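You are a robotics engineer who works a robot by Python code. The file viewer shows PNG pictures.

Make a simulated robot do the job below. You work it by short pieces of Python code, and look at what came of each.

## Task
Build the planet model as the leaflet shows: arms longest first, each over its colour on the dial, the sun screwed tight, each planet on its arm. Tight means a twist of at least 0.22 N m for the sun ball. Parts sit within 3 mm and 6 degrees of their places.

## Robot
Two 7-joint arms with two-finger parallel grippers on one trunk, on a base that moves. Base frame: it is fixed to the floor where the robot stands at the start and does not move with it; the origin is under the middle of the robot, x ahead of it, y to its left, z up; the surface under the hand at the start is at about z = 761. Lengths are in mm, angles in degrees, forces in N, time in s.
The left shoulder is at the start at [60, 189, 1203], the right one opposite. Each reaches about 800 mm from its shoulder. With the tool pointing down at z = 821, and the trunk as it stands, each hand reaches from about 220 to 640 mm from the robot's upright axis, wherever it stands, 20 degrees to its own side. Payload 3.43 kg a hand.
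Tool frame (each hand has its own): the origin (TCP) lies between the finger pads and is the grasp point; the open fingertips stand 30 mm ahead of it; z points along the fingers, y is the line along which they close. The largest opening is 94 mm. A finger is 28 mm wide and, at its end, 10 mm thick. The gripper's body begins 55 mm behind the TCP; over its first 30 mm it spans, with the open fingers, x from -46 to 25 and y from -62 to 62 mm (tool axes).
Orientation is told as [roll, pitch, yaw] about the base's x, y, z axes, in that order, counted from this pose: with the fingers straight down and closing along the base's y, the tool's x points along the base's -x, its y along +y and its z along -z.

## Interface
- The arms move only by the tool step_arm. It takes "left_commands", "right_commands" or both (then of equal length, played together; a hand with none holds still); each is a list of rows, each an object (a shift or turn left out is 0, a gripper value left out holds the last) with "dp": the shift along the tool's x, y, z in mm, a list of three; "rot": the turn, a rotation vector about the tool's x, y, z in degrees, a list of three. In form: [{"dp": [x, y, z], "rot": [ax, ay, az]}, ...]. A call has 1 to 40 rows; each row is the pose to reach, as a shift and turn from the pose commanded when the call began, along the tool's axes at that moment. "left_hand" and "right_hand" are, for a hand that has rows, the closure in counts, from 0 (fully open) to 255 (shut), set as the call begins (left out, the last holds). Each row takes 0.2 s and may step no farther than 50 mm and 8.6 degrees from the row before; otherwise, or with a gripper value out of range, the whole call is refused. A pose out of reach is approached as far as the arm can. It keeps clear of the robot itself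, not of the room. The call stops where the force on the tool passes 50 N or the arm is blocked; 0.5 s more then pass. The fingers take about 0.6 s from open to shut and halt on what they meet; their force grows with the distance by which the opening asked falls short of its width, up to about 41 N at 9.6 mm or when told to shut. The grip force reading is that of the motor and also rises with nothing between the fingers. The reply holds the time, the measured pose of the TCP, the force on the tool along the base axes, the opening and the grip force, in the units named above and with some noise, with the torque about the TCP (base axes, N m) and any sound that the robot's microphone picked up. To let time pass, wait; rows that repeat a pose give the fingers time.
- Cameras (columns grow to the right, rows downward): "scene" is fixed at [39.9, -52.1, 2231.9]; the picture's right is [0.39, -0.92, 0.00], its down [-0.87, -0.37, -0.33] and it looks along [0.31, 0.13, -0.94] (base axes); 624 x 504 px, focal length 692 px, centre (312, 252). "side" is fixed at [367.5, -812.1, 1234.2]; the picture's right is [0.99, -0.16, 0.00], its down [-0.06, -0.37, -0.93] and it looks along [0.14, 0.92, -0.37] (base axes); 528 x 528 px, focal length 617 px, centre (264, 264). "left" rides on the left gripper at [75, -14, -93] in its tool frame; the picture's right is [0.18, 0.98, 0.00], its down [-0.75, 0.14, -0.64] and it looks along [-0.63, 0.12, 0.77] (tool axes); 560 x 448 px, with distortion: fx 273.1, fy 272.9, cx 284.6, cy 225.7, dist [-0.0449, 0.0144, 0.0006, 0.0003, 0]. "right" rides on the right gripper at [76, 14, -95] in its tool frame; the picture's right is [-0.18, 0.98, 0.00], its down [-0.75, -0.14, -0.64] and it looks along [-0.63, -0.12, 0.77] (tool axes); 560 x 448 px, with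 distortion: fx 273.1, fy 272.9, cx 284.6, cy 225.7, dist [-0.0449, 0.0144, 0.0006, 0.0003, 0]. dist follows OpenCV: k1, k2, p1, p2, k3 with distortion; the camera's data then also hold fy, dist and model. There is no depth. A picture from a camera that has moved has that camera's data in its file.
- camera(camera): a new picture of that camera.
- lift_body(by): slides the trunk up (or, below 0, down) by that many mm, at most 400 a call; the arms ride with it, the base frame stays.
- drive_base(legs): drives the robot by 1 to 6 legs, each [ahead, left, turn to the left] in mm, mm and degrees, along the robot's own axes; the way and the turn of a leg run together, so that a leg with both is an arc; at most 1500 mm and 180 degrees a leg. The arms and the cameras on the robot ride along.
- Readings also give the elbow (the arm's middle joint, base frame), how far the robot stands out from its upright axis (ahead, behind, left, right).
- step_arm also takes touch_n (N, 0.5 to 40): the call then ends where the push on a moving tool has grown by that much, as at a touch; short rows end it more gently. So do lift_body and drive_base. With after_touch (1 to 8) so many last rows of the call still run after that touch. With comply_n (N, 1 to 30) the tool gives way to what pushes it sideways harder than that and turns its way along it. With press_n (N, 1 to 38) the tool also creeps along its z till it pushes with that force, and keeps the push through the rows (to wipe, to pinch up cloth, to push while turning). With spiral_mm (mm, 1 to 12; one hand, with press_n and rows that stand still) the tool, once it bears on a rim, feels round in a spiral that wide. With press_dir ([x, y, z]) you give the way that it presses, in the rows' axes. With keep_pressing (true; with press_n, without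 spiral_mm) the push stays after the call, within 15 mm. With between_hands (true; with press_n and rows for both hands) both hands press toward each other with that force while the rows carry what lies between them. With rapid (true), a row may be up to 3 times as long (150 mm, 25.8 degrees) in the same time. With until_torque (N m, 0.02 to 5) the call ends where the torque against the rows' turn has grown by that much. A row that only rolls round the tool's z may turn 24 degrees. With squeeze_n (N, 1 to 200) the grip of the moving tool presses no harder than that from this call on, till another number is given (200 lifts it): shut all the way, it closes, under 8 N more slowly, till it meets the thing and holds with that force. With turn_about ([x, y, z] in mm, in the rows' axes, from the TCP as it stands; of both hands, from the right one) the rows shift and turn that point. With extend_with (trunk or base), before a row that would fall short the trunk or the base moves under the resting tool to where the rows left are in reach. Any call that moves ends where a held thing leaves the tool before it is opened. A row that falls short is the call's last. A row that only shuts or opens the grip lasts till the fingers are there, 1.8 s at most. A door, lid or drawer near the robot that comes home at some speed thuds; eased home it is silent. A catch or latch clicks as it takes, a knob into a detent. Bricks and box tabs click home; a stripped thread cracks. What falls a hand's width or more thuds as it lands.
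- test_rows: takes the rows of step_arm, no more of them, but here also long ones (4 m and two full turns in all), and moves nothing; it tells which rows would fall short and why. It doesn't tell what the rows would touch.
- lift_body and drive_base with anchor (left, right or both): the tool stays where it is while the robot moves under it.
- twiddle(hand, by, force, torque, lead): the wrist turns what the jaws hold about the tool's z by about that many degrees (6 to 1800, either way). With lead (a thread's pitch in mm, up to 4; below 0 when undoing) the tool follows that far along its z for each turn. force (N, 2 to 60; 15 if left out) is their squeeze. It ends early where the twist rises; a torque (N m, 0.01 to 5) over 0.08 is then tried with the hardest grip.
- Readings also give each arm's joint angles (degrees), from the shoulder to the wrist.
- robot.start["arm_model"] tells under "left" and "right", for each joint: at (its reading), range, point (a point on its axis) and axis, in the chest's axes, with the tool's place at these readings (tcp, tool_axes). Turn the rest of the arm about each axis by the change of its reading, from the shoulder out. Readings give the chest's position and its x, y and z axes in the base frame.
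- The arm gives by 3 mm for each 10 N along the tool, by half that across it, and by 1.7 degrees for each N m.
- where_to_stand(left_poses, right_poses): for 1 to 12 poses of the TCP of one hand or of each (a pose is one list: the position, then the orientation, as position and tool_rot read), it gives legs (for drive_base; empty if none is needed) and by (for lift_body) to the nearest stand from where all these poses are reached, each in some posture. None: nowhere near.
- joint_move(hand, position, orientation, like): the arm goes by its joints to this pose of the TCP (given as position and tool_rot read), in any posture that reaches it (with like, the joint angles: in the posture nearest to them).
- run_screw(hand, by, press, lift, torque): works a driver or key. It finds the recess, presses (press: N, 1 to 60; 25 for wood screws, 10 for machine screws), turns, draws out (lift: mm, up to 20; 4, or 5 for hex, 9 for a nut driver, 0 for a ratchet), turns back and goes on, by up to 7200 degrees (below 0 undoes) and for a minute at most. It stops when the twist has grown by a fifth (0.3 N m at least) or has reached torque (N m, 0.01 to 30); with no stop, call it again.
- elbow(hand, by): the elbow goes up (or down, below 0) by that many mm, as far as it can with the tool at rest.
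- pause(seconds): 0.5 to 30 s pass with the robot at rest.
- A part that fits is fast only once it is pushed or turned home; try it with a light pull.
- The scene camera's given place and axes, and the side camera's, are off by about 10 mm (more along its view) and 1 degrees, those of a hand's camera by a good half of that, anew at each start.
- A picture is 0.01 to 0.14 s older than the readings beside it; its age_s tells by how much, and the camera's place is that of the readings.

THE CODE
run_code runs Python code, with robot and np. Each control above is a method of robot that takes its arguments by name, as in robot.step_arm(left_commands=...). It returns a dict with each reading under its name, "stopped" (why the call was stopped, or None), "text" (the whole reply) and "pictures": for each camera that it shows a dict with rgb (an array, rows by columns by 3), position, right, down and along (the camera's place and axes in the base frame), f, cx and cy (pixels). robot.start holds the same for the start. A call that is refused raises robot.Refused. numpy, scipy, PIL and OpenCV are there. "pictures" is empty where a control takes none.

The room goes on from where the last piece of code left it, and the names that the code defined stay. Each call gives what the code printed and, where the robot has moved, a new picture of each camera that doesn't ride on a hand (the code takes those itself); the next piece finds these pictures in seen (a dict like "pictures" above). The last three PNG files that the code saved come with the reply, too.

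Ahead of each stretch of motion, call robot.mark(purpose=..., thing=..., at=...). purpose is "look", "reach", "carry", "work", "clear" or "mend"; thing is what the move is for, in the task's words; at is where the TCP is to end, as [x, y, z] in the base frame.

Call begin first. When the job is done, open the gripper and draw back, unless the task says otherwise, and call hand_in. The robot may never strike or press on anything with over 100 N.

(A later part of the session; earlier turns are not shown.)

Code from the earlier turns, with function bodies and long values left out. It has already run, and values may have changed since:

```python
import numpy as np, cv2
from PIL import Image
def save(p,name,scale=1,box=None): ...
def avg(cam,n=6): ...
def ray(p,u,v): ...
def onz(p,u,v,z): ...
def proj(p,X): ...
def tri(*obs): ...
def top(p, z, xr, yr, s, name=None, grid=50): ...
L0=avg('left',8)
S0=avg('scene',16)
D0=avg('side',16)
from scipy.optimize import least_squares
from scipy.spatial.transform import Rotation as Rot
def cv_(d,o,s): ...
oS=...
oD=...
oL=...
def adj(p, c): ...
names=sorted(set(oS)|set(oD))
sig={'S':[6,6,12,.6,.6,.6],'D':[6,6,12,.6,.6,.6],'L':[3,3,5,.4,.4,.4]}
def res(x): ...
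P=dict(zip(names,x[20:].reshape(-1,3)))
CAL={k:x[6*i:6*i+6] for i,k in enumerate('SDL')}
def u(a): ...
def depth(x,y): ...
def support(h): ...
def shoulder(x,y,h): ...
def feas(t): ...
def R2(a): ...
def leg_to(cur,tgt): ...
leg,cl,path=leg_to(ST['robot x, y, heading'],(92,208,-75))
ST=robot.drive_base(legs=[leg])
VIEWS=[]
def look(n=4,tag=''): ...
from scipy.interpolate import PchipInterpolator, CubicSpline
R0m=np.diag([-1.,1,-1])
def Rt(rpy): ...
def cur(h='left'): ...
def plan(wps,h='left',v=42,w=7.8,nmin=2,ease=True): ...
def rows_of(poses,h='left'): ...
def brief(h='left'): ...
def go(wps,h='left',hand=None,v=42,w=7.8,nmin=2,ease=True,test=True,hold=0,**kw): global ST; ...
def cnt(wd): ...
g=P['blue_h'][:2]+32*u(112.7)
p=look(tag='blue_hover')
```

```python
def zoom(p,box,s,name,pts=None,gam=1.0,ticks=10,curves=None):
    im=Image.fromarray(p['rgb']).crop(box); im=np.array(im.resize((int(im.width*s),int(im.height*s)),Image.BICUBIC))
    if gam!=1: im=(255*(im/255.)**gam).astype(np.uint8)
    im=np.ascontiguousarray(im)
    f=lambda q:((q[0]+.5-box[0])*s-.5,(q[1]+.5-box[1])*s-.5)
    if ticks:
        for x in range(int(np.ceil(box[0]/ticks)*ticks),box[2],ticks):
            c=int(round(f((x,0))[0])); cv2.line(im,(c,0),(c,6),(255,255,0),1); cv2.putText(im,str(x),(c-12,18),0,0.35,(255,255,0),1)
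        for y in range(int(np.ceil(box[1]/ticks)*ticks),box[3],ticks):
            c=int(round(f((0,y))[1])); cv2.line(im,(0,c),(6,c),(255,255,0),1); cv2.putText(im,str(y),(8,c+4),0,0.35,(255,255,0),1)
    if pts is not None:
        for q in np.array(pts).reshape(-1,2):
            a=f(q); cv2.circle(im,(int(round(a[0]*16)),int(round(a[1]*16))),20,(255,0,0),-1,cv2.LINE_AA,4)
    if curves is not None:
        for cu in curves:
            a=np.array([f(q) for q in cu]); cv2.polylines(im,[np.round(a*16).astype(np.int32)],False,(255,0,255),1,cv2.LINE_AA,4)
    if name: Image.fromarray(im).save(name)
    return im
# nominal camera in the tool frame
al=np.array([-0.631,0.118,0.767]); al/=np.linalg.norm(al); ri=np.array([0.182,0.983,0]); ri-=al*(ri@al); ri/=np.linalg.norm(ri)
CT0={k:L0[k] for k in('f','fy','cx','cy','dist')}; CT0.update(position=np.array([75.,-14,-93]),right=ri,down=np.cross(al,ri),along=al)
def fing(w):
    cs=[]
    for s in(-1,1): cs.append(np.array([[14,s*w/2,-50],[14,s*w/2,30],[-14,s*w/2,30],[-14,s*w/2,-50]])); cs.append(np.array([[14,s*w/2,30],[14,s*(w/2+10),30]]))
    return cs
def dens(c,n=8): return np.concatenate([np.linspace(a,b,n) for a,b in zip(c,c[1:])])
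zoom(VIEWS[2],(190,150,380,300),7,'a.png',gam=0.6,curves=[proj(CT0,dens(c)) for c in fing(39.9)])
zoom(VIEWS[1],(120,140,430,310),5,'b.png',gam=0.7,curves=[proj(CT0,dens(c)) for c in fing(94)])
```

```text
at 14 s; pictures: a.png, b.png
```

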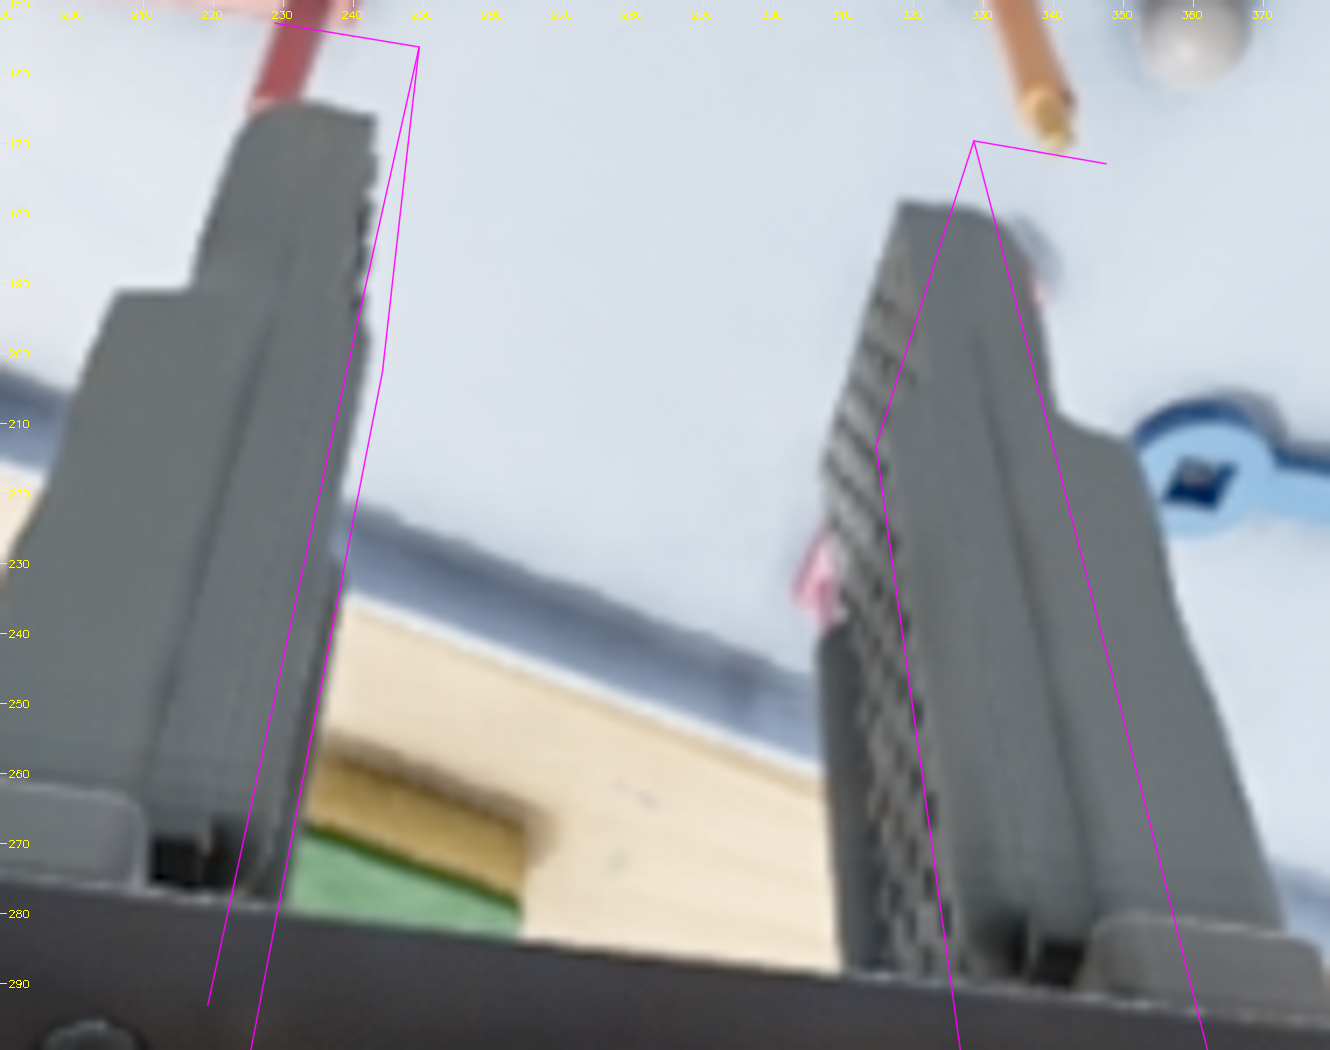

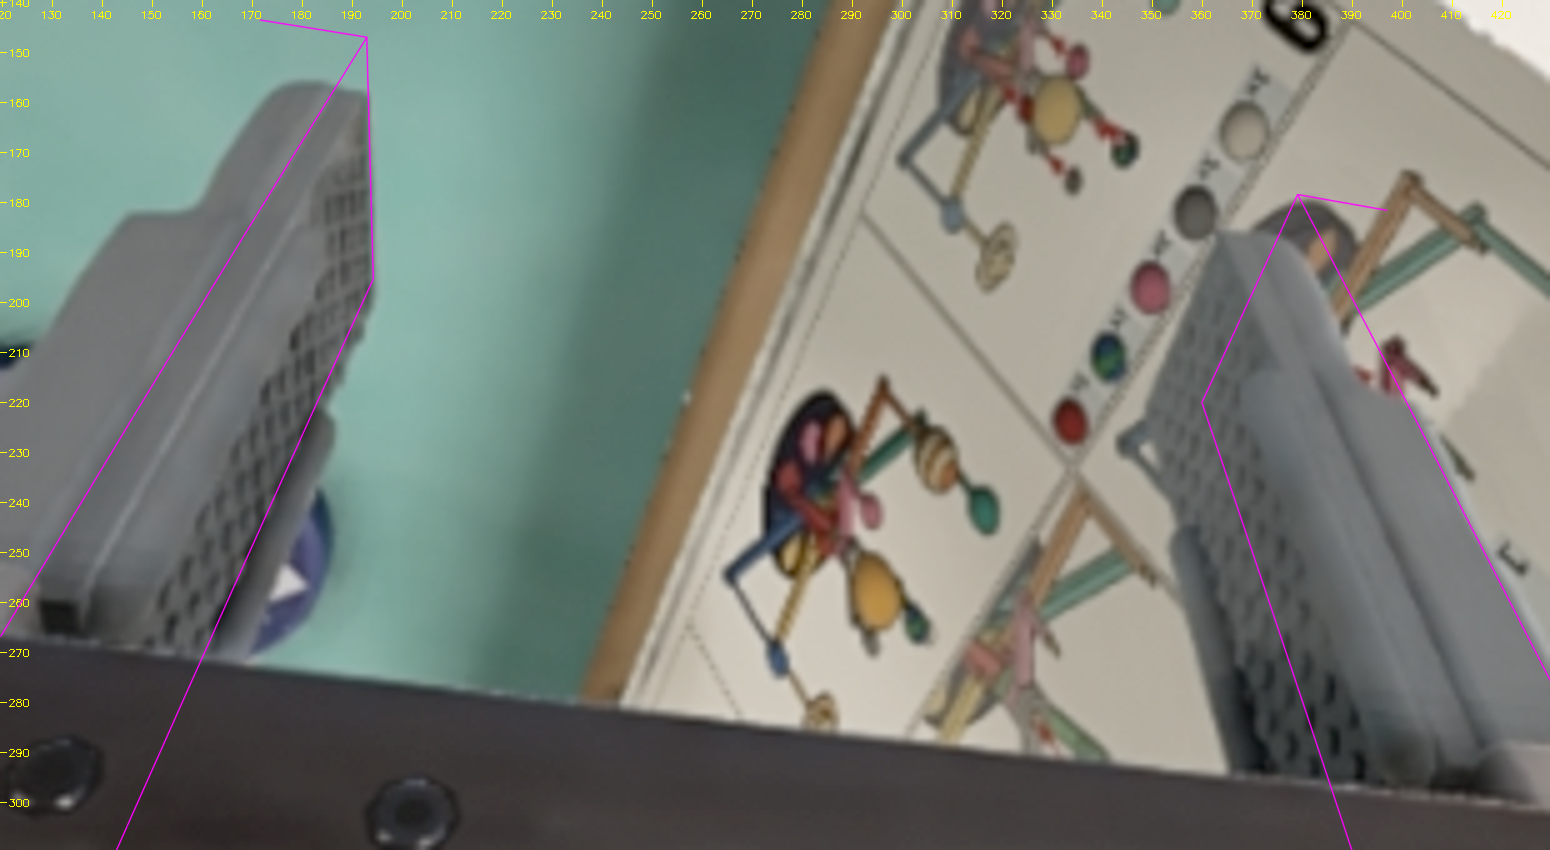

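```python
from scipy.ndimage import map_coordinates, gaussian_filter1d
def samp(img,uv):
    return np.stack([map_coordinates(img[...,c],[uv[...,1],uv[...,0]],order=1,mode='nearest') for c in range(3)],-1)
def edges(p,uv,nrm,rng=3.0,prior=None):
    img=p['rgb'].astype(np.float32); t=np.arange(-rng-1,rng+1.01,0.125)
    tan=np.stack([-nrm[:,1],nrm[:,0]],1)
    S=np.mean([samp(img,uv[:,None]+nrm[:,None]*t[None,:,None]+tan[:,None]*o) for o in(-.6,0,.6)],0)
    G=np.linalg.norm(gaussian_filter1d(S,4.5,axis=1,order=1),axis=2)*8
    W=G*np.exp(-0.5*(t/(prior or rng))**2)[None]; W[:,:8]=0; W[:,-8:]=0
    k=W.argmax(1); off=np.zeros(len(k))
    for i,j in enumerate(k):
        while 0<j<len(t)-1 and max(G[i,j-1],G[i,j+1])>G[i,j]: j+=1 if G[i,j+1]>G[i,j-1] else -1
        k[i]=j; off[i]=t[j]
        if 0<j<len(t)-1:
            den=G[i,j-1]-2*G[i,j]+G[i,j+1]
            if den<0: off[i]+=0.0625*(G[i,j-1]-G[i,j+1])/den
    H,Wd=img.shape[:2]
    ok=(uv[:,0]>2)&(uv[:,0]<Wd-3)&(uv[:,1]>2)&(uv[:,1]<H-3)&(abs(off)<=rng+.5)
    return uv+nrm*off[:,None],G[np.arange(len(k)),k]*ok
def fit_edges(p,model,x0,rngs=(4,2.5,1.5,1.2),prior=None,gmin=5,mask=None):
    # model(x)-> (pts, pts+tangent) in 3D or None; returns x, edge points, rms
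    x=np.array(x0,float)
    for rng in rngs:
        a,b=model(x); uv=proj(p,a); tn=proj(p,b)-uv; tn/=np.linalg.norm(tn,axis=1)[:,None]; nr=np.stack([tn[:,1],-tn[:,0]],1)
        e,g=edges(p,uv,nr,rng); ok=g>gmin
        if mask is not None: ok&=mask(uv)
        wt=np.sqrt(np.minimum(g/25,1))[ok]
        def r(xx):
            rr=((proj(p,model(xx)[0])-e)*nr).sum(1)[ok]*wt
            return rr if prior is None else np.r_[rr,0.25*prior(xx)]
        s=least_squares(r,x,loss='cauchy',f_scale=0.25*max(1,rng/1.5)); x=s.x
    rr=s.fun[:ok.sum()]
    return x,e[ok],(round(float(np.median(abs(rr))),2),int((abs(rr)<0.5).sum()),len(ok))
def circ(c,R,n=48,a0=0,a1=360):
    a=np.radians(np.linspace(a0,a1,n,endpoint=False)); d=np.stack([np.cos(a),np.sin(a),0*a],1); t=np.stack([-np.sin(a),np.cos(a),0*a],1)
    return c+R*d,c+R*d+0.05*t
def segs(pts,n=6,m=0.18):
    A=[];B=[]
    for a,b in zip(pts,pts[1:]):
        s=np.linspace(m,1-m,n)[:,None]; A.append(a+(b-a)*s); B.append(a+(b-a)*(s+0.005))
    return np.concatenate(A),np.concatenate(B)
def cat(*ms): return np.concatenate([m[0] for m in ms]),np.concatenate([m[1] for m in ms])
def u3(a): return np.r_[u(a),0.]
def hubm(c,yaw,R,s,sq):
    k=[c+s*np.sqrt(2)*u3(yaw+sq+45+90*i) for i in range(5)]
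    return cat(circ(c,R,36,yaw+32,yaw+332),segs(k))
def sphm(p,c,R,n=60):
    o=np.array(p['position']); d=c-o; D=np.linalg.norm(d); d=d/D; e1=np.cross(d,p['right']); e1/=np.linalg.norm(e1); e2=np.cross(d,e1)
    cc=c-d*R*R/D; r=R*np.sqrt(1-(R/D)**2); a=np.linspace(0,2*np.pi,n,endpoint=False)[:,None]
    return cc+r*(np.cos(a)*e1+np.sin(a)*e2),cc+r*(np.cos(a+.005)*e1+np.sin(a+.005)*e2)
SQ=dict(blue=0,teal=0,grey=0,pink=0,yellow=45,orange=45,red=45,green=45)
YAW={c:np.degrees(np.arctan2(*(P[c+'_t']-P[c+'_h'])[[1,0]])) for c in SQ}
RB=dict(sun=26,jupiter=20,saturn=17,uranus=14,neptune=14,earth=12,venus=12,mars=10,mercury=8,moon=8)
raw={1:cv_(dict(red_h=(848,55)),(0,0),2),
2:cv_(dict(yellow_h=(601,24),green_h=(899,24),orange_h=(468,181),red_h=(287,270),grey_h=(847,333),blue_h=(723,435),teal_h=(996,425),collar=(798,561),moon=(360,93),mars=(564,117),mercury=(721,306),yellow_t=(895,229),orange_t=(682,337),grey_t=(959,359),blue_t=(1000,569),green_t=(1090,150)),(0,0),2),
3:cv_(dict(pink_h=(729,47),blue_h=(599,223),grey_h=(789,369),collar=(304,443),neptune=(381,226),mercury=(887,160),grey_t=(771,504),moon_t=(991,555),green_t=(1046,513),jupiter=(1043,541),sun=(868,573),venus=(946,582)),(0,0),2),0:dict(oL)}
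MNT=np.array([0,0,-12,0,0,0.])
OBS={};dbg={}
for i,o in raw.items():
    q=adj(VIEWS[i],MNT); OBS[i]={}; dbg[i]=[]
    for n,uv in o.items():
        if n.endswith('_h'):
            c=n[:-2]; c0=onz(q,*uv,772)
            x,e,inf=fit_edges(q,lambda x:hubm(np.r_[x[:2],772],x[2],x[3],x[4],SQ[c]),[*c0[:2],YAW[c],15,6.2],rngs=(2,1.5,1.2))
            OBS[i][n]=tuple(proj(q,np.r_[x[:2],772])); print(i,n,x,inf); dbg[i]+=list(e)
        elif n in RB:
            c0=onz(q,*uv,763+RB[n]); z=c0[2]
            x,e,inf=fit_edges(q,lambda x:sphm(q,np.r_[x[:2],z],x[2]),[*c0[:2],RB[n]],rngs=(2.5,1.5,1.2))
            OBS[i][n]=tuple(proj(q,np.r_[x[:2],z])); print(i,n,x,inf); dbg[i]+=list(e)
        else: OBS[i][n]=uv
zoom(VIEWS[3],(120,0,560,320),3.5,'a.png',pts=dbg[3],ticks=0);zoom(VIEWS[2],(110,0,560,300),3.5,'b.png',pts=dbg[2],ticks=0);
```

```text
1 red_h [748.923 229.568 115.374  14.216   6.355] (0.14, 49, 60)
2 yellow_h [573.181 307.507  97.923  14.482   6.069] (0.07, 46, 60)
2 green_h [497.787 411.459  97.761  14.467   6.209] (0.1, 42, 60)
2 orange_h [660.891 292.706  97.917  14.251   6.221] (0.08, 60, 60)
2 red_h [758.743 233.069 118.49   14.506   6.201] (0.1, 55, 60)
2 grey_h [603.118 516.671 121.731  14.383   6.085] (0.07, 60, 60)
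2 blue_h [702.923 512.24  114.357  14.277   5.929] (0.09, 48, 60)
2 teal_h [ 584.585  659.642 -171.12    14.76     5.922] (0.08, 59, 60)
2 moon [656.    233.148   8.304] (0.1, 49, 60)
2 mars [609.984 314.693  10.165] (0.06, 52, 60)
2 mercury [636.14  442.844   9.373] (0.18, 47, 60)
3 pink_h [697.464 457.358  18.826  14.37    6.219] (0.08, 49, 60)
3 blue_h [700.74  519.576 117.955  15.045   5.392] (0.32, 37, 60)
3 grey_h [599.333 524.784 121.827  14.656   6.252] (0.08, 56, 60)
3 neptune [762.812 559.989  14.956] (0.24, 47, 60)
3 mercury [631.444 450.292   8.59 ] (0.44, 34, 60)
3 jupiter [412.322 520.217  19.767] (0.51, 29, 60)
3 sun [479.828 585.932  25.61 ] (0.2, 37, 60)
3 venus [411.161 573.737  12.069] (0.17, 47, 60)
0 green_h [499.876 411.684  97.65   15.038   5.914] (0.09, 54, 60)
0 grey_h [607.075 518.703 130.552  15.92    6.032] (0.14, 45, 60)
0 teal_h [ 586.699  661.863 -176.834   14.143    6.191] (0.16, 40, 60)
0 jupiter [423.701 512.531  20.942] (0.17, 52, 60)
0 venus [414.607 567.135  11.758] (0.14, 52, 60)
0 sun [479.113 579.524  25.256] (0.09, 54, 60)
at 14 s; pictures: a.png, b.png
```

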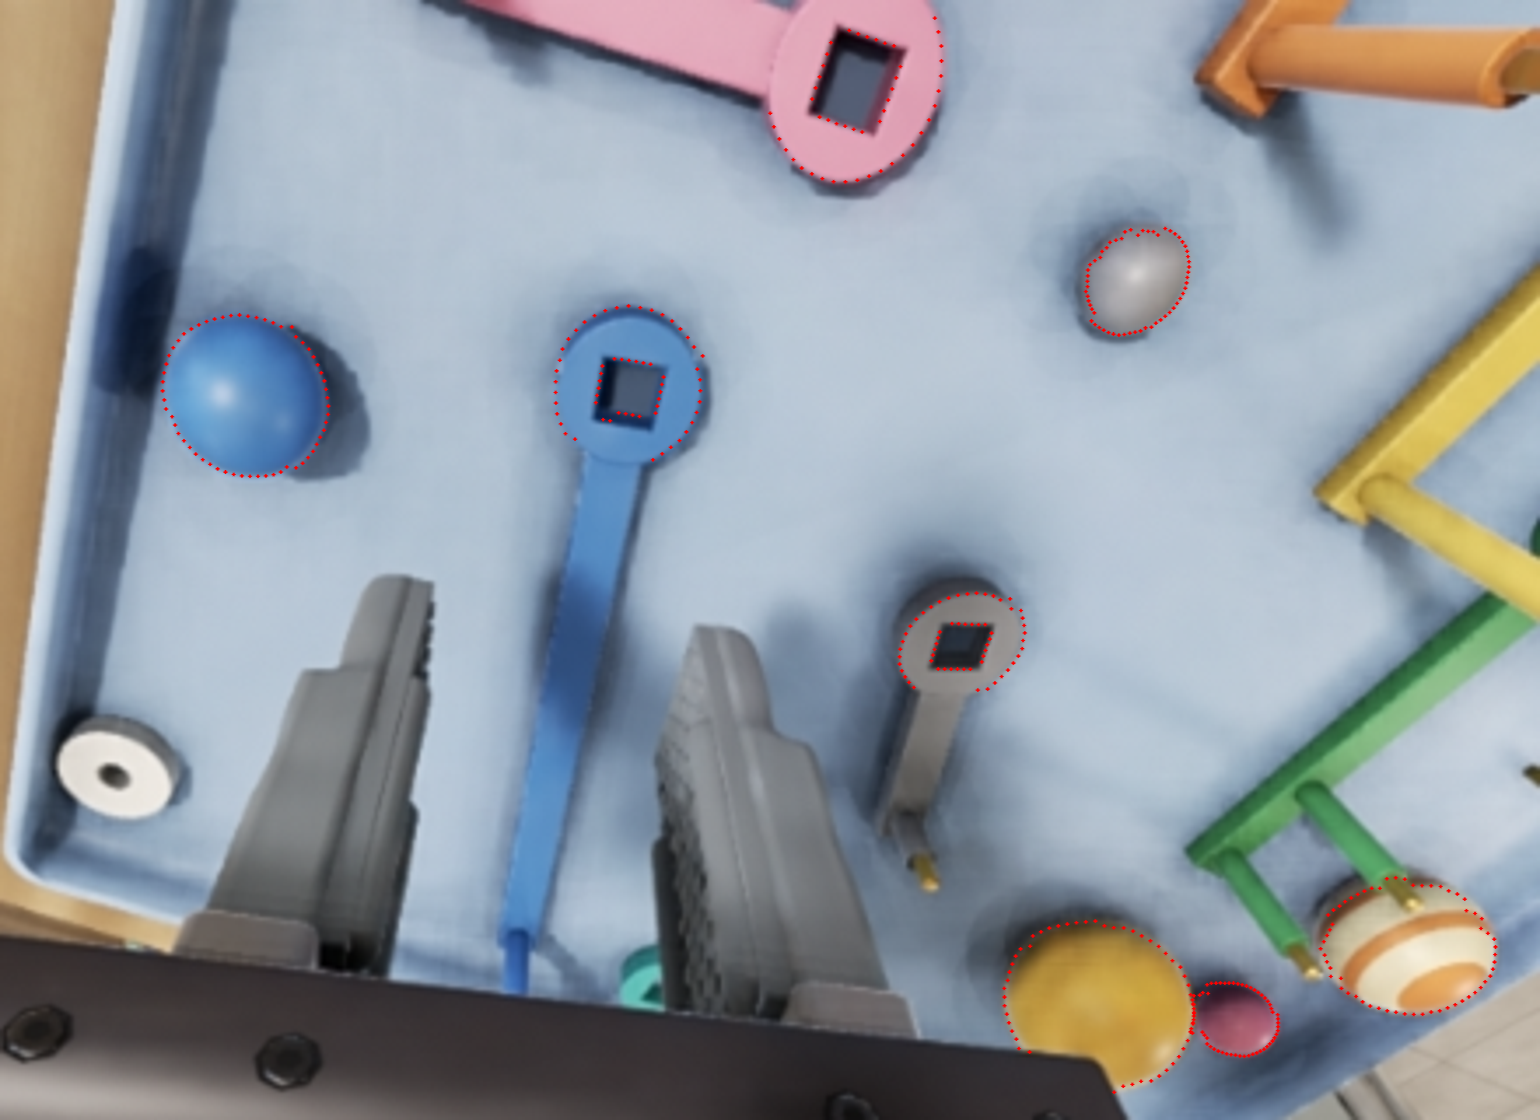

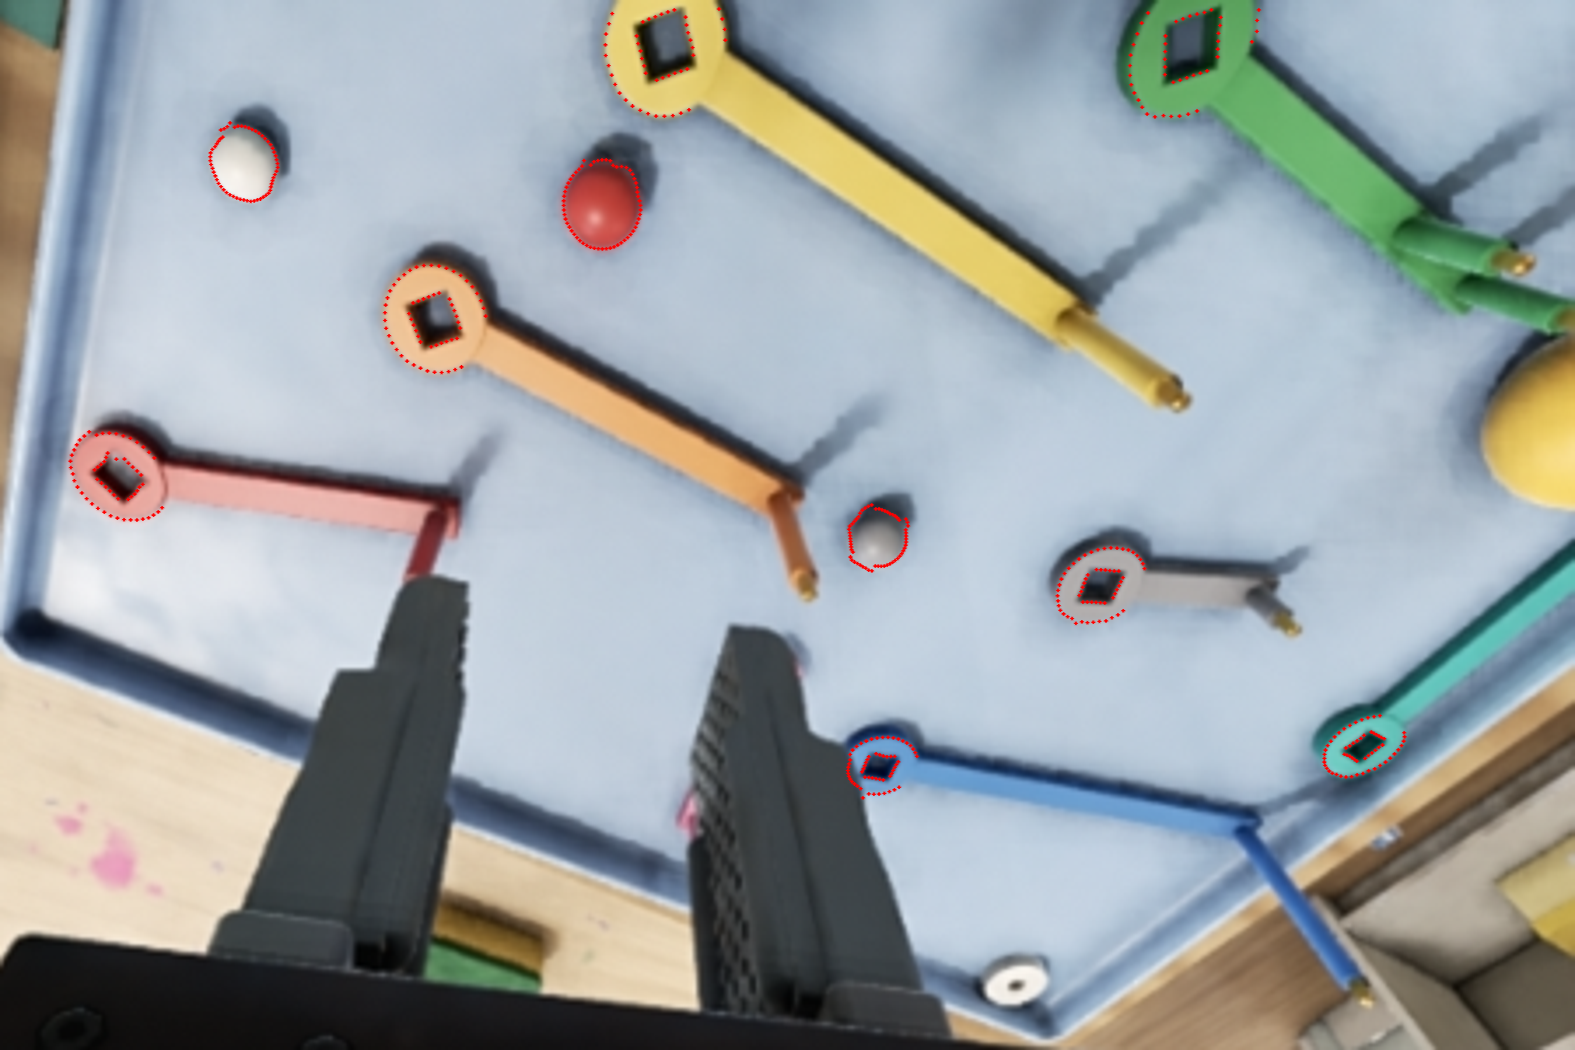

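```python
OBS[3]['blue_h']=raw[3]['blue_h']; OBS[3]['jupiter']=raw[3]['jupiter']; OBS[2]['mercury']=raw[2]['mercury']; OBS[0]['sun']=OBS[0]['sun']
FO=[(39.9,-1,1,(243.1,166.0)),(39.9,1,1,(318.1,178.3)),(39.9,1,-1,(306.9,216.0)),(94,-1,1,(193.0,158.0)),(94,-1,-1,(194.2,199.6)),(94,1,1,(362.8,186.0)),(94,1,-1,(348.2,223.2))]
def toolpose(v,mode):
    if mode=='tcp': return v['tcp'],Rt(v['rot'])
    A=np.array([v['right'],v['down'],v['along']]).T; B=np.array([CT0['right'],CT0['down'],CT0['along']]).T
    U,_,Vt=np.linalg.svd(A@B.T); R=U@Vt
    return v['position']-R@CT0['position'],R
def camw(v,CT,mode='tcp',e=None):
    t,R=toolpose(v,mode)
    if e is not None: t=t+e[:3]; R=Rot.from_rotvec(np.radians(e[3:])).as_matrix()@R
    q=dict(v); q['position']=t+R@CT['position']
    for k in('right','down','along'): q[k]=R@CT[k]
    return q
def BA(mode,usef=True,st=1.2,sr=0.15):
    nv=len(OBS); idx=sorted(OBS)
    def unpack(x): return x[:6],x[6:12],x[12:18],x[18:23],x[23:23+6*nv].reshape(nv,6),dict(zip(names,x[23+6*nv:].reshape(-1,3)))
    def res(x):
        cS,cD,m,(zh,zd,a,gap,zt),E,Pp=unpack(x); r=[]; CT=adj(CT0,m)
        vs=[(adj(S0,cS),oS,.3),(adj(D0,cD),oD,.3)]+[(camw(VIEWS[i],CT,mode,E[j]),OBS[i],.3) for j,i in enumerate(idx)]
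        for q,o,s in vs:
            ns=list(o); sg=np.array([s*(2 if n.endswith('_t') else 1) for n in ns])[:,None]
            r+=list(((proj(q,np.array([Pp[n] for n in ns]))-np.array([o[n] for n in ns]))/sg).ravel())
        r+=list(cS/sig['S'])+list(cD/sig['D'])+list(m/[4,4,10,.5,.5,.5])+list((E/[st,st,st,sr,sr,sr]).ravel())
        for n in names:
            if n.endswith('_h'): r.append((Pp[n][2]-zh)/0.1)
            if n[:3] in('di_','do_'): r.append((Pp[n][2]-zd)/0.1)
        if usef:
            for w,s,f,uv in FO: r+=list((proj(CT,np.array([f*a,s*(w+gap)/2,zt]))-uv)/0.5)
        r+=[(a-13)/2,gap/2,(zt-30)/0.5]
        return np.array(r)
    x0=np.r_[CAL['S'],CAL['D'],MNT,770,780,13,0,30,np.zeros(6*nv),np.array([P[n] for n in names]).ravel()]
    s=least_squares(res,x0,loss='soft_l1'); o=unpack(s.x)
    print(mode,usef,'cost',s.cost,'\n S',o[0],'\n D',o[1],'\n mount',o[2],adj(CT0,o[2])['position'],'\n',o[3],'\n',o[4]); return o
np.set_printoptions(precision=2,suppress=True,linewidth=160)
for mode in('tcp','cam'):
    for f in(False,True): o=BA(mode,f)
```

```text
tcp False cost 37.942730176511866 
 S [-1.44  0.64  4.37 -1.21  0.39  0.15] 
 D [-1.57 -2.42 -2.4  -0.53  0.31 -0.45] 
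 mount [  4.81  -2.74 -12.88   0.08  -0.     0.36] [  86.07  -11.17 -101.12] 
 [770.41 780.93  13.    -0.    30.  ] 
 [[-0.09 -0.34  0.81  0.05  0.   -0.11]
 [ 0.52  0.27  0.23  0.03 -0.04 -0.01]
 [-0.17 -0.13 -0.96 -0.03 -0.16  0.08]
 [-0.13  0.12 -0.2  -0.07 -0.05 -0.  ]]
tcp True cost 42.82137236372932 
 S [-0.47  1.01  1.13 -1.15  0.38  0.06] 
 D [ 0.18 -4.58 -4.31 -0.51  0.24 -0.51] 
 mount [  4.07  -1.11 -15.71   0.04   0.05   0.21] [  86.49  -12.01 -104.34] 
 [773.43 783.72  13.66   1.95  30.03] 
 [[-0.16 -0.44  0.65  0.06  0.01 -0.15]
 [ 1.72  0.02  0.43  0.02 -0.1  -0.03]
 [-0.05  0.34 -1.12  0.02 -0.15  0.03]
 [-0.95  0.06 -0.29 -0.09 -0.03 -0.03]]
cam False cost 36.94841092811882 
 S [-0.06 -0.02  6.06 -1.16  0.34  0.16] 
 D [-0.42 -2.77 -0.67 -0.51  0.33 -0.46] 
 mount [  3.94  -2.77 -13.31   0.16   0.01   0.34] [  86.21  -12.09 -101.43] 
 [771.04 781.39  13.    -0.    30.  ] 
 [[-0.2  -0.41 -0.24  0.01  0.07 -0.05]
 [ 0.25 -0.06  0.09 -0.   -0.02 -0.01]
 [-0.28  0.53  0.74  0.03 -0.19  0.03]
 [ 0.23 -0.08 -0.59 -0.07 -0.02  0.  ]]
cam True cost 41.004168528435066 
 S [ 0.29  0.03  3.67 -1.12  0.34  0.08] 
 D [ 0.96 -5.47 -1.46 -0.5   0.27 -0.53] 
 mount [  4.16  -0.78 -16.     0.15   0.02   0.19] [  86.44  -11.9  -104.77] 
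 [774.36 784.55  13.68   2.09  30.03] 
 [[-0.31 -0.86 -0.38  0.01  0.09 -0.1 ]
 [ 0.62 -0.08  0.21  0.   -0.05 -0.02]
 [-0.18  0.59  0.65  0.07 -0.17 -0.  ]
 [-0.13  0.22 -0.6  -0.08 -0.   -0.03]]
at 14 s; pictures: none, as the robot has not moved
```

```python
o=BA('tcp',True); cS,cD,MNT,ex,E,P=o; CT=adj(CT0,MNT); Sc=adj(S0,cS); Dc=adj(D0,cD); ZH,ZD=ex[:2]
def edges1(p,uv,nrm,rng=3.0,g0=5):
    # first edge met going outward from inside the face
    img=p['rgb'].astype(np.float32); t=np.arange(-rng-1,rng+1.01,0.125); tan=np.stack([-nrm[:,1],nrm[:,0]],1)
    S=np.mean([samp(img,uv[:,None]+nrm[:,None]*t[None,:,None]+tan[:,None]*o) for o in(-.6,0,.6)],0)
    G=np.linalg.norm(gaussian_filter1d(S,4.5,axis=1,order=1),axis=2)*8
    off=np.zeros(len(uv)); g=np.zeros(len(uv))
    for i in range(len(uv)):
        th=max(g0,0.3*G[i,8:-8].max())
        js=[j for j in range(8,len(t)-8) if G[i,j]>th and G[i,j]>=G[i,j-1] and G[i,j]>G[i,j+1]]
        if js:
            j=js[0]; den=G[i,j-1]-2*G[i,j]+G[i,j+1]; off[i]=t[j]+0.0625*(G[i,j-1]-G[i,j+1])/den; g[i]=G[i,j]
    H,Wd=img.shape[:2]; ok=(uv[:,0]>2)&(uv[:,0]<Wd-3)&(uv[:,1]>2)&(uv[:,1]<H-3)
    return uv+nrm*off[:,None],g*ok
def fit_edges(p,model,x0,rngs=(4,2.5,1.5,1.2),prior=None,gmin=5,mask=None,first=False):
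    x=np.array(x0,float)
    for rng in rngs:
        a,b=model(x); uv=proj(p,a); tn=proj(p,b)-uv; tn/=np.linalg.norm(tn,axis=1)[:,None]; nr=np.stack([-tn[:,1],tn[:,0]],1)
        e,g=(edges1 if first else edges)(p,uv,nr,rng); ok=g>gmin
        if mask is not None: ok&=mask(uv)
        wt=np.sqrt(np.minimum(g/25,1))[ok]
        def r(xx):
            rr=((proj(p,model(xx)[0])-e)*nr).sum(1)[ok]*wt
            return rr if prior is None else np.r_[rr,0.25*np.array(prior(xx))]
        s=least_squares(r,x,loss='cauchy',f_scale=0.25*max(1,rng/1.5),x_scale=1.0,diff_step=None); x=s.x
    rr=s.fun[:ok.sum()]
    return x,e[ok],(round(float(np.median(abs(rr))),2),int((abs(rr)<0.5).sum()),len(ok))
def armm(c,yaw,R,s,sq,L0_=20,L1=60,hw=6,dz=-1):
    k=[c+s*np.sqrt(2)*u3(yaw+sq+45-90*i) for i in range(5)]
    d=u3(yaw); n=u3(yaw+90); cb=c+[0,0,dz]
    m=[circ(c,R,36,yaw+32,yaw+332),segs(k)]
    if L1>L0_: m+=[segs([cb+d*L0_-n*hw,cb+d*L1-n*hw],16,0),segs([cb+d*L1+n*hw,cb+d*L0_+n*hw],16,0)]
    return cat(*m)
def finger_mask(w,grow=2.5):
    im=np.zeros((448,560),np.uint8)
    for s in(-1,1):
        for (a,t0,t1,z0,z1) in [(14,0,10.5,-10,30),(15.5,0,20,-60,8)]:
            pts=np.array([[sx*a,s*(w/2+0.5+t),z] for sx in(-1,1) for t in(t0,t1) for z in(z0,z1)])
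            cv2.fillConvexPoly(im,cv2.convexHull(np.round(proj(CT,pts)).astype(np.int32)),1)
    cv2.fillPoly(im,[np.array([[117,266],[434,300],[463,365],[490,448],[20,448],[55,310],[75,260]],np.int32)],1)
    im=cv2.dilate(im,np.ones((int(2*grow+1),)*2,np.uint8))
    return lambda uv: im[np.clip(np.round(uv[:,1]).astype(int),0,447),np.clip(np.round(uv[:,0]).astype(int),0,559)]==0
q=camw(VIEWS[3],CT)
c0=onz(q,*raw[3]['blue_h'],ZH)
x,e,inf=fit_edges(q,lambda x:armm(np.r_[x[:2],ZH],x[2],x[3],x[4],0,20,150,x[5]),[*c0[:2],113,14.4,6.2,6],rngs=(3,2,1.5),first=True,mask=finger_mask(39.9)); print(x,inf)
zoom(q,(220,70,380,290),5,'a.png',pts=e)
for n in names:
    if n[:2] not in('di','do'): print(n,P[n],end='; ')
```

```text
tcp True cost 42.82137236372932 
 S [-0.47  1.01  1.13 -1.15  0.38  0.06] 
 D [ 0.18 -4.58 -4.31 -0.51  0.24 -0.51] 
 mount [  4.07  -1.11 -15.71   0.04   0.05   0.21] [  86.49  -12.01 -104.34] 
 [773.43 783.72  13.66   1.95  30.03] 
 [[-0.16 -0.44  0.65  0.06  0.01 -0.15]
 [ 1.72  0.02  0.43  0.02 -0.1  -0.03]
 [-0.05  0.34 -1.12  0.02 -0.15  0.03]
 [-0.95  0.06 -0.29 -0.09 -0.03 -0.03]]
[697.74 514.71 113.03  14.29   6.35   5.81] (0.16, 85, 92)
blue_h [697.25 514.16 773.41]; blue_t [632.01 666.01 859.65]; collar [755.87 669.07 771.69]; earth [502.83 228.52 777.77]; green_h [490.6  414.08 773.42]; green_t [478.76 497.89 814.15]; grey_h [596.53 519.34 773.44]; grey_t [566.31 567.2  795.7 ]; jupiter [413.67 514.17 787.03]; mars [603.   316.49 775.01]; mercury [628.85 444.77 773.3 ]; moon [648.76 234.75 773.84]; moon_t [474.82 525.82 814.93]; neptune [759.65 553.23 779.9 ]; orange_h [654.05 294.27 773.43]; orange_t [637.89 409.37 833.62]; pink_h [694.34 451.7  773.42]; pink_t [760.21 472.7  807.79]; red_h [752.24 234.17 773.43]; red_t [706.76 322.98 826.36];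 saturn [440.79 311.23 781.04]; screw [ 509.42 -245.34  874.18]; sun [473.71 581.89 788.04]; teal_h [578.61 662.98 773.44]; teal_t [429.82 640.17 851.81]; uranus [572.29 217.83 779.73]; venus [407.02 568.95 775.99]; yellow_h [566.04 309.49 773.43]; yellow_t [548.82 440.32 844.31];
at 14 s; pictures: a.png
```

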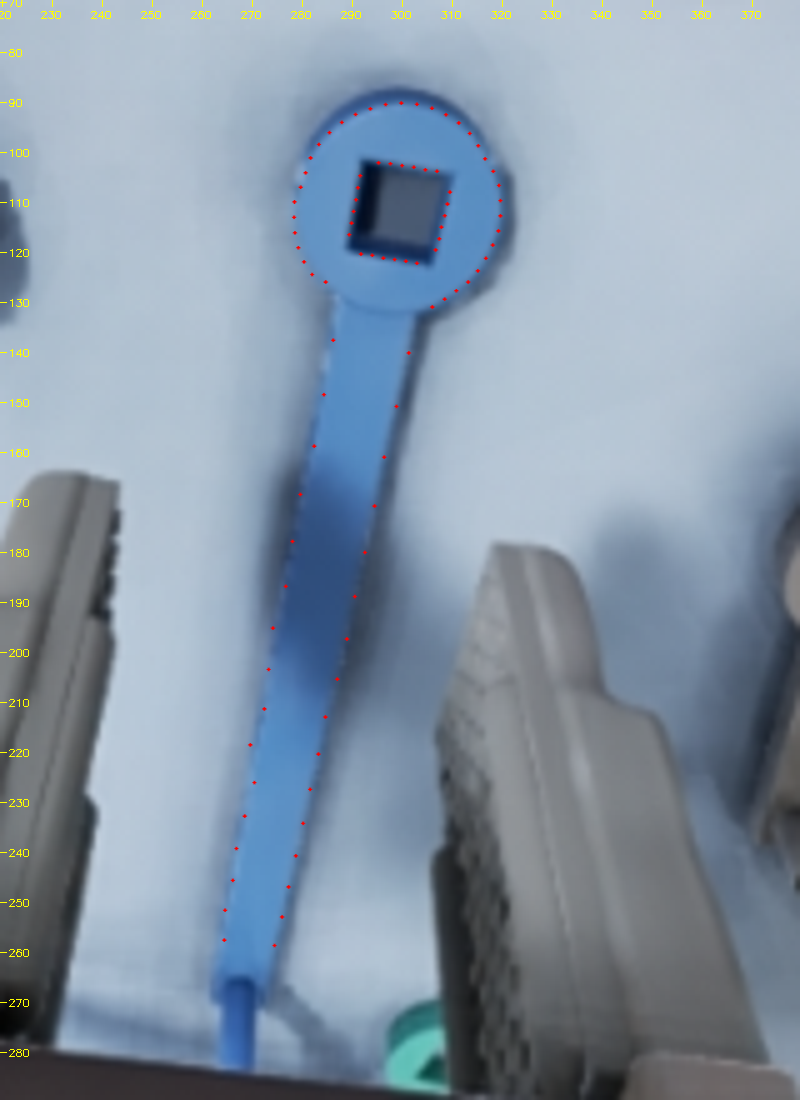

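```python
g=x[:2]+33*u(x[2])
go([[*g,825,0,0,x[2]],[*g,805,0,0,x[2]]],v=20)
p=look(tag='blue_low'); q=camw(p,CT)
x,e,inf=fit_edges(q,lambda x:armm(np.r_[x[:2],ZH],x[2],x[3],x[4],0,20,150,x[5]),x,rngs=(4,3,2,1.5),first=True,mask=finger_mask(39.9)); print(x,inf)
zoom(q,(180,40,420,300),4,'a.png',pts=e); save(p,'l.png',2)
print(Rt(p['rot']).T@(np.r_[x[:2],ZH]-p['tcp']), toolpose(p,'cam')[0]-p['tcp'])
```

```text
t 15.2 stop: None | pos [683.2, 545.7, 805.4] [-0.1, 0.1, 113.0] F [-0.3, 0.0, -0.3] M [0.01, 0.0, -0.03] w 39.9 0.1 q [117.0, 81.4, 11.3, 44.0, 0.1, 43.0, 71.4] chest z 1203.1
  >> ["left joints allow a turn about the tool's z of: [240.0, -100.0]"]
[696.25 515.17 112.96  14.47   6.43   5.87] (0.16, 74, 92)
[33.15 -0.02 32.03] [1.95 0.65 0.75]
at 15 s; pictures: scene, side, a.png, l.png
```

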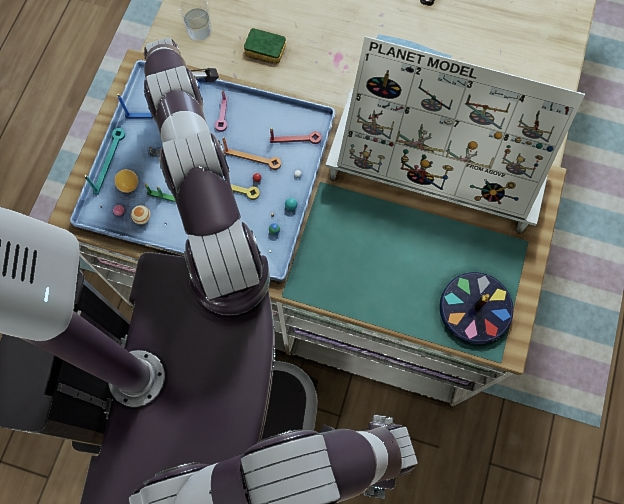

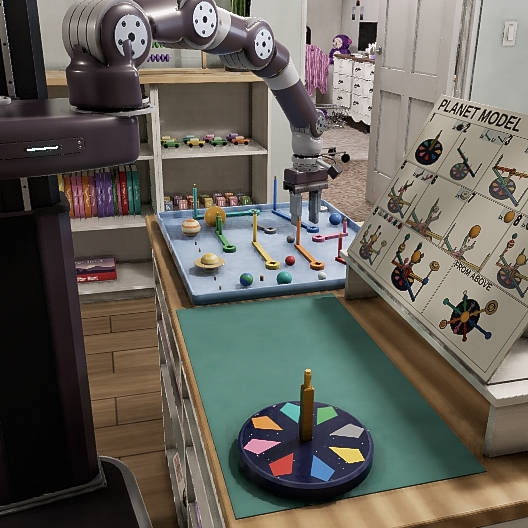

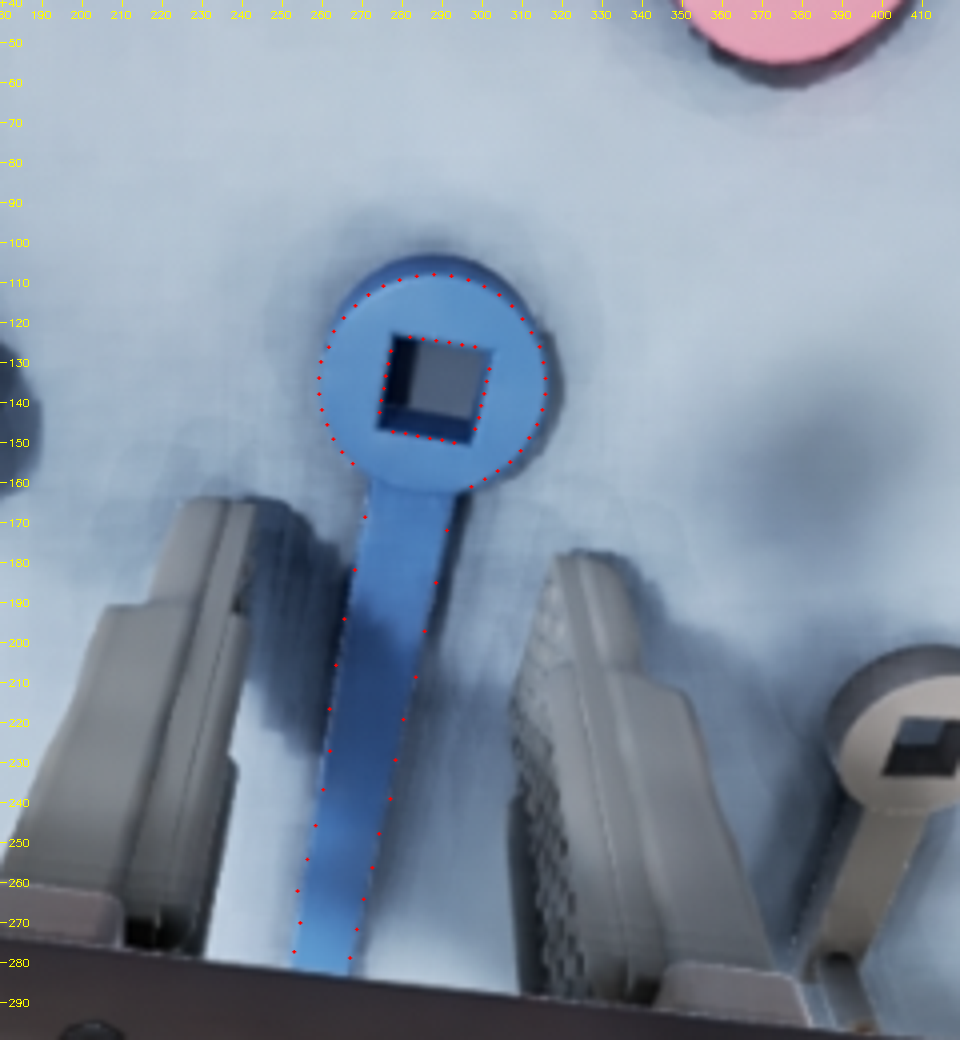

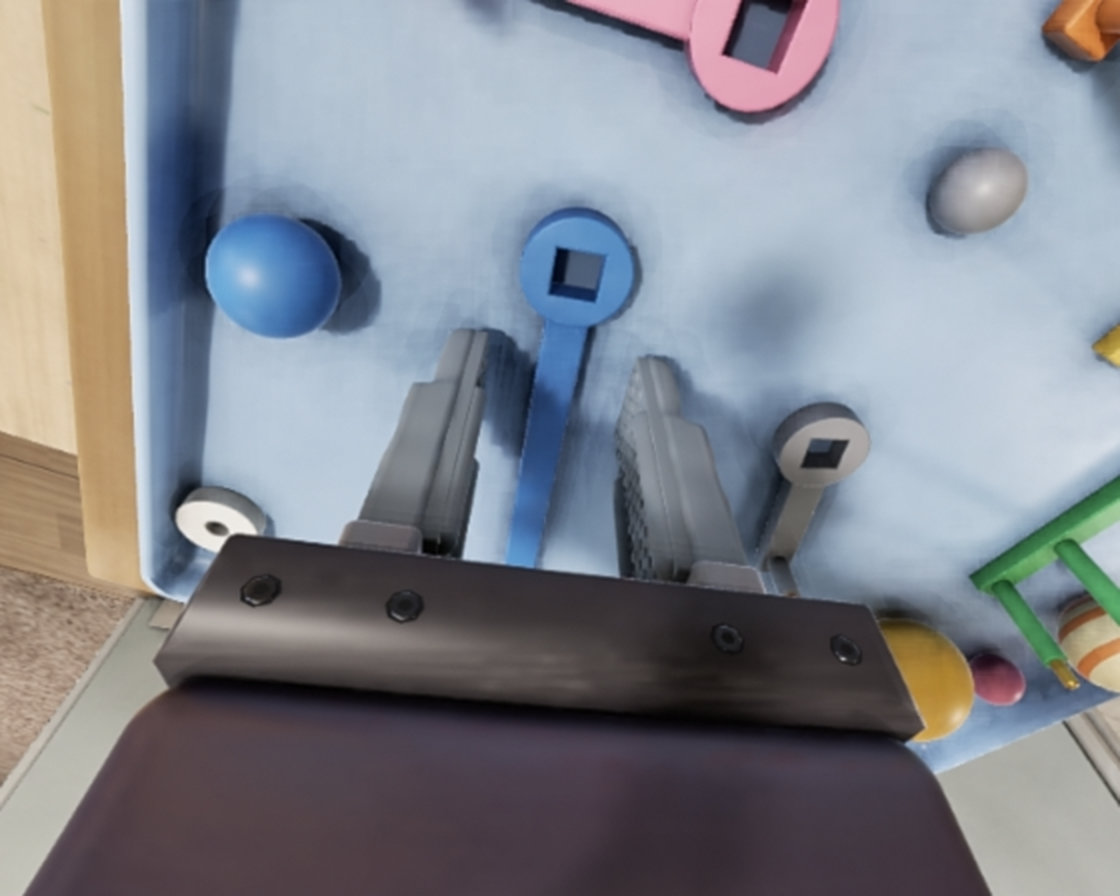

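```python
def down(dz,step=1.5,touch=2.5,back=0,h='left',**kw):
    global ST
    if np.isscalar(dz): n=int(np.ceil(dz/step)); zs=np.linspace(dz/n,dz,n)
    else: zs=np.array(dz,float)
    Rc=Rt(cur(h)[3:]); d=Rc.T@np.array([0,0,-1.])
    rows=[{'dp':[float(a) for a in d*z]} for z in zs]
    if back: rows.append({'dp':[float(a) for a in d*(zs[-1]-back)]}); kw['after_touch']=1
    if touch: kw['touch_n']=touch
    ST=robot.step_arm(**{h+'_commands':rows},**kw); brief(h); return ST
down([3,6,7.5,8.5,9.3,10,10.6,11.2,11.8,12.4,13],touch=2)
```

```text
t 17.2 stop: stopped in row 8 (left hand): the force on the tool changed by as much as was asked; the commanded pose now lies on the row's line, as far along as the tool got | pos [683.7, 542.3, 795.6] [-0.1, 0.1, 113.0] F [0.1, 0.3, 0.5] M [0.01, 0.01, -0.03] w 39.9 0.3 q [116.9, 82.9, 11.1, 43.0, 0.1, 42.8, 71.5] chest z 1203.1
  >> ["left joints allow a turn about the tool's z of: [240.0, -100.0]", "stopped in row 8 (left hand): the force on the tool changed by as much as was asked; the commanded pose now lies on the row's line, as far along as the tool got"]
at 17 s; pictures: scene, side
```

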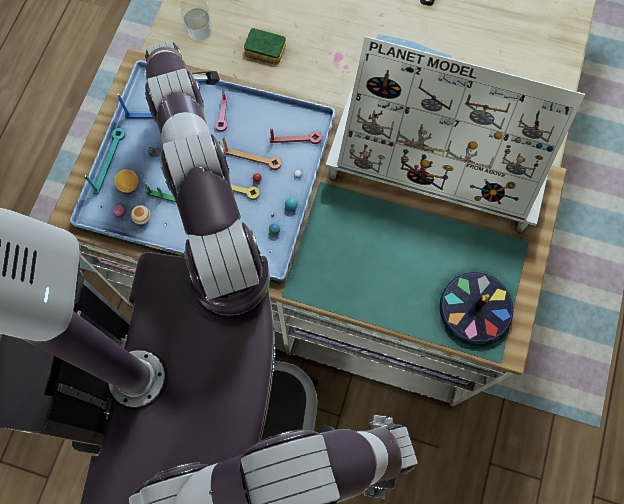

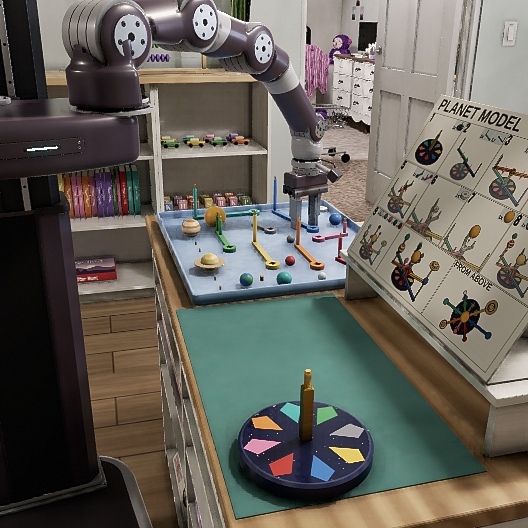

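```python
p=look(tag='blue_touch'); q=camw(p,CT)
def fit_arm_tool(p,x0,sq,L=(20,80),R=14.45,rngs=(4,3,2,1.5)):
    # arm in the tool frame, through a world-like frame (z up): X=-xt, Y=yt, Z=-zt
    qq=dict(p); qq['position']=R0m@CT['position']
    for k in('right','down','along'): qq[k]=R0m@CT[k]
    x,e,inf=fit_edges(qq,lambda x:armm(x[:3],x[3],R,x[4],sq,L[0],L[1],x[5]),x0,rngs=rngs,first=True,mask=finger_mask(p['w']))
    return x,e,inf
xa,e,inf=fit_arm_tool(p,[-33,0,-22.5,0,6.4,5.9],0); print(xa,inf)
print(fit_arm_tool(VIEWS[-2],[-33,0,-32,0,6.4,5.9],0)[::2])
print(toolpose(p,'cam')[0],toolpose(VIEWS[-2],'cam')[0])
zoom(q,(180,40,420,300),4,'a.png',pts=e)
for i in range(3):
    ST=robot.pause(seconds=0.5); print(ST['left_position'],ST['left_force'])
```

```text
[-32.5   -1.64 -23.24   0.02   6.42   6.11] (0.2, 81, 92)
(array([-33.24,  -0.06, -31.8 ,  -0.19,   6.42,   6.06]), (0.16, 83, 92))
[683.29 543.09 795.9 ] [685.15 546.35 806.15]
[683.8, 542.3, 795.6] [-0.6, 0.9, 0.8]
[683.8, 542.3, 795.6] [-0.9, -0.2, 0.8]
[683.8, 542.3, 795.7] [-1.0, 0.4, -0.6]
at 19 s; pictures: scene, side, a.png
```

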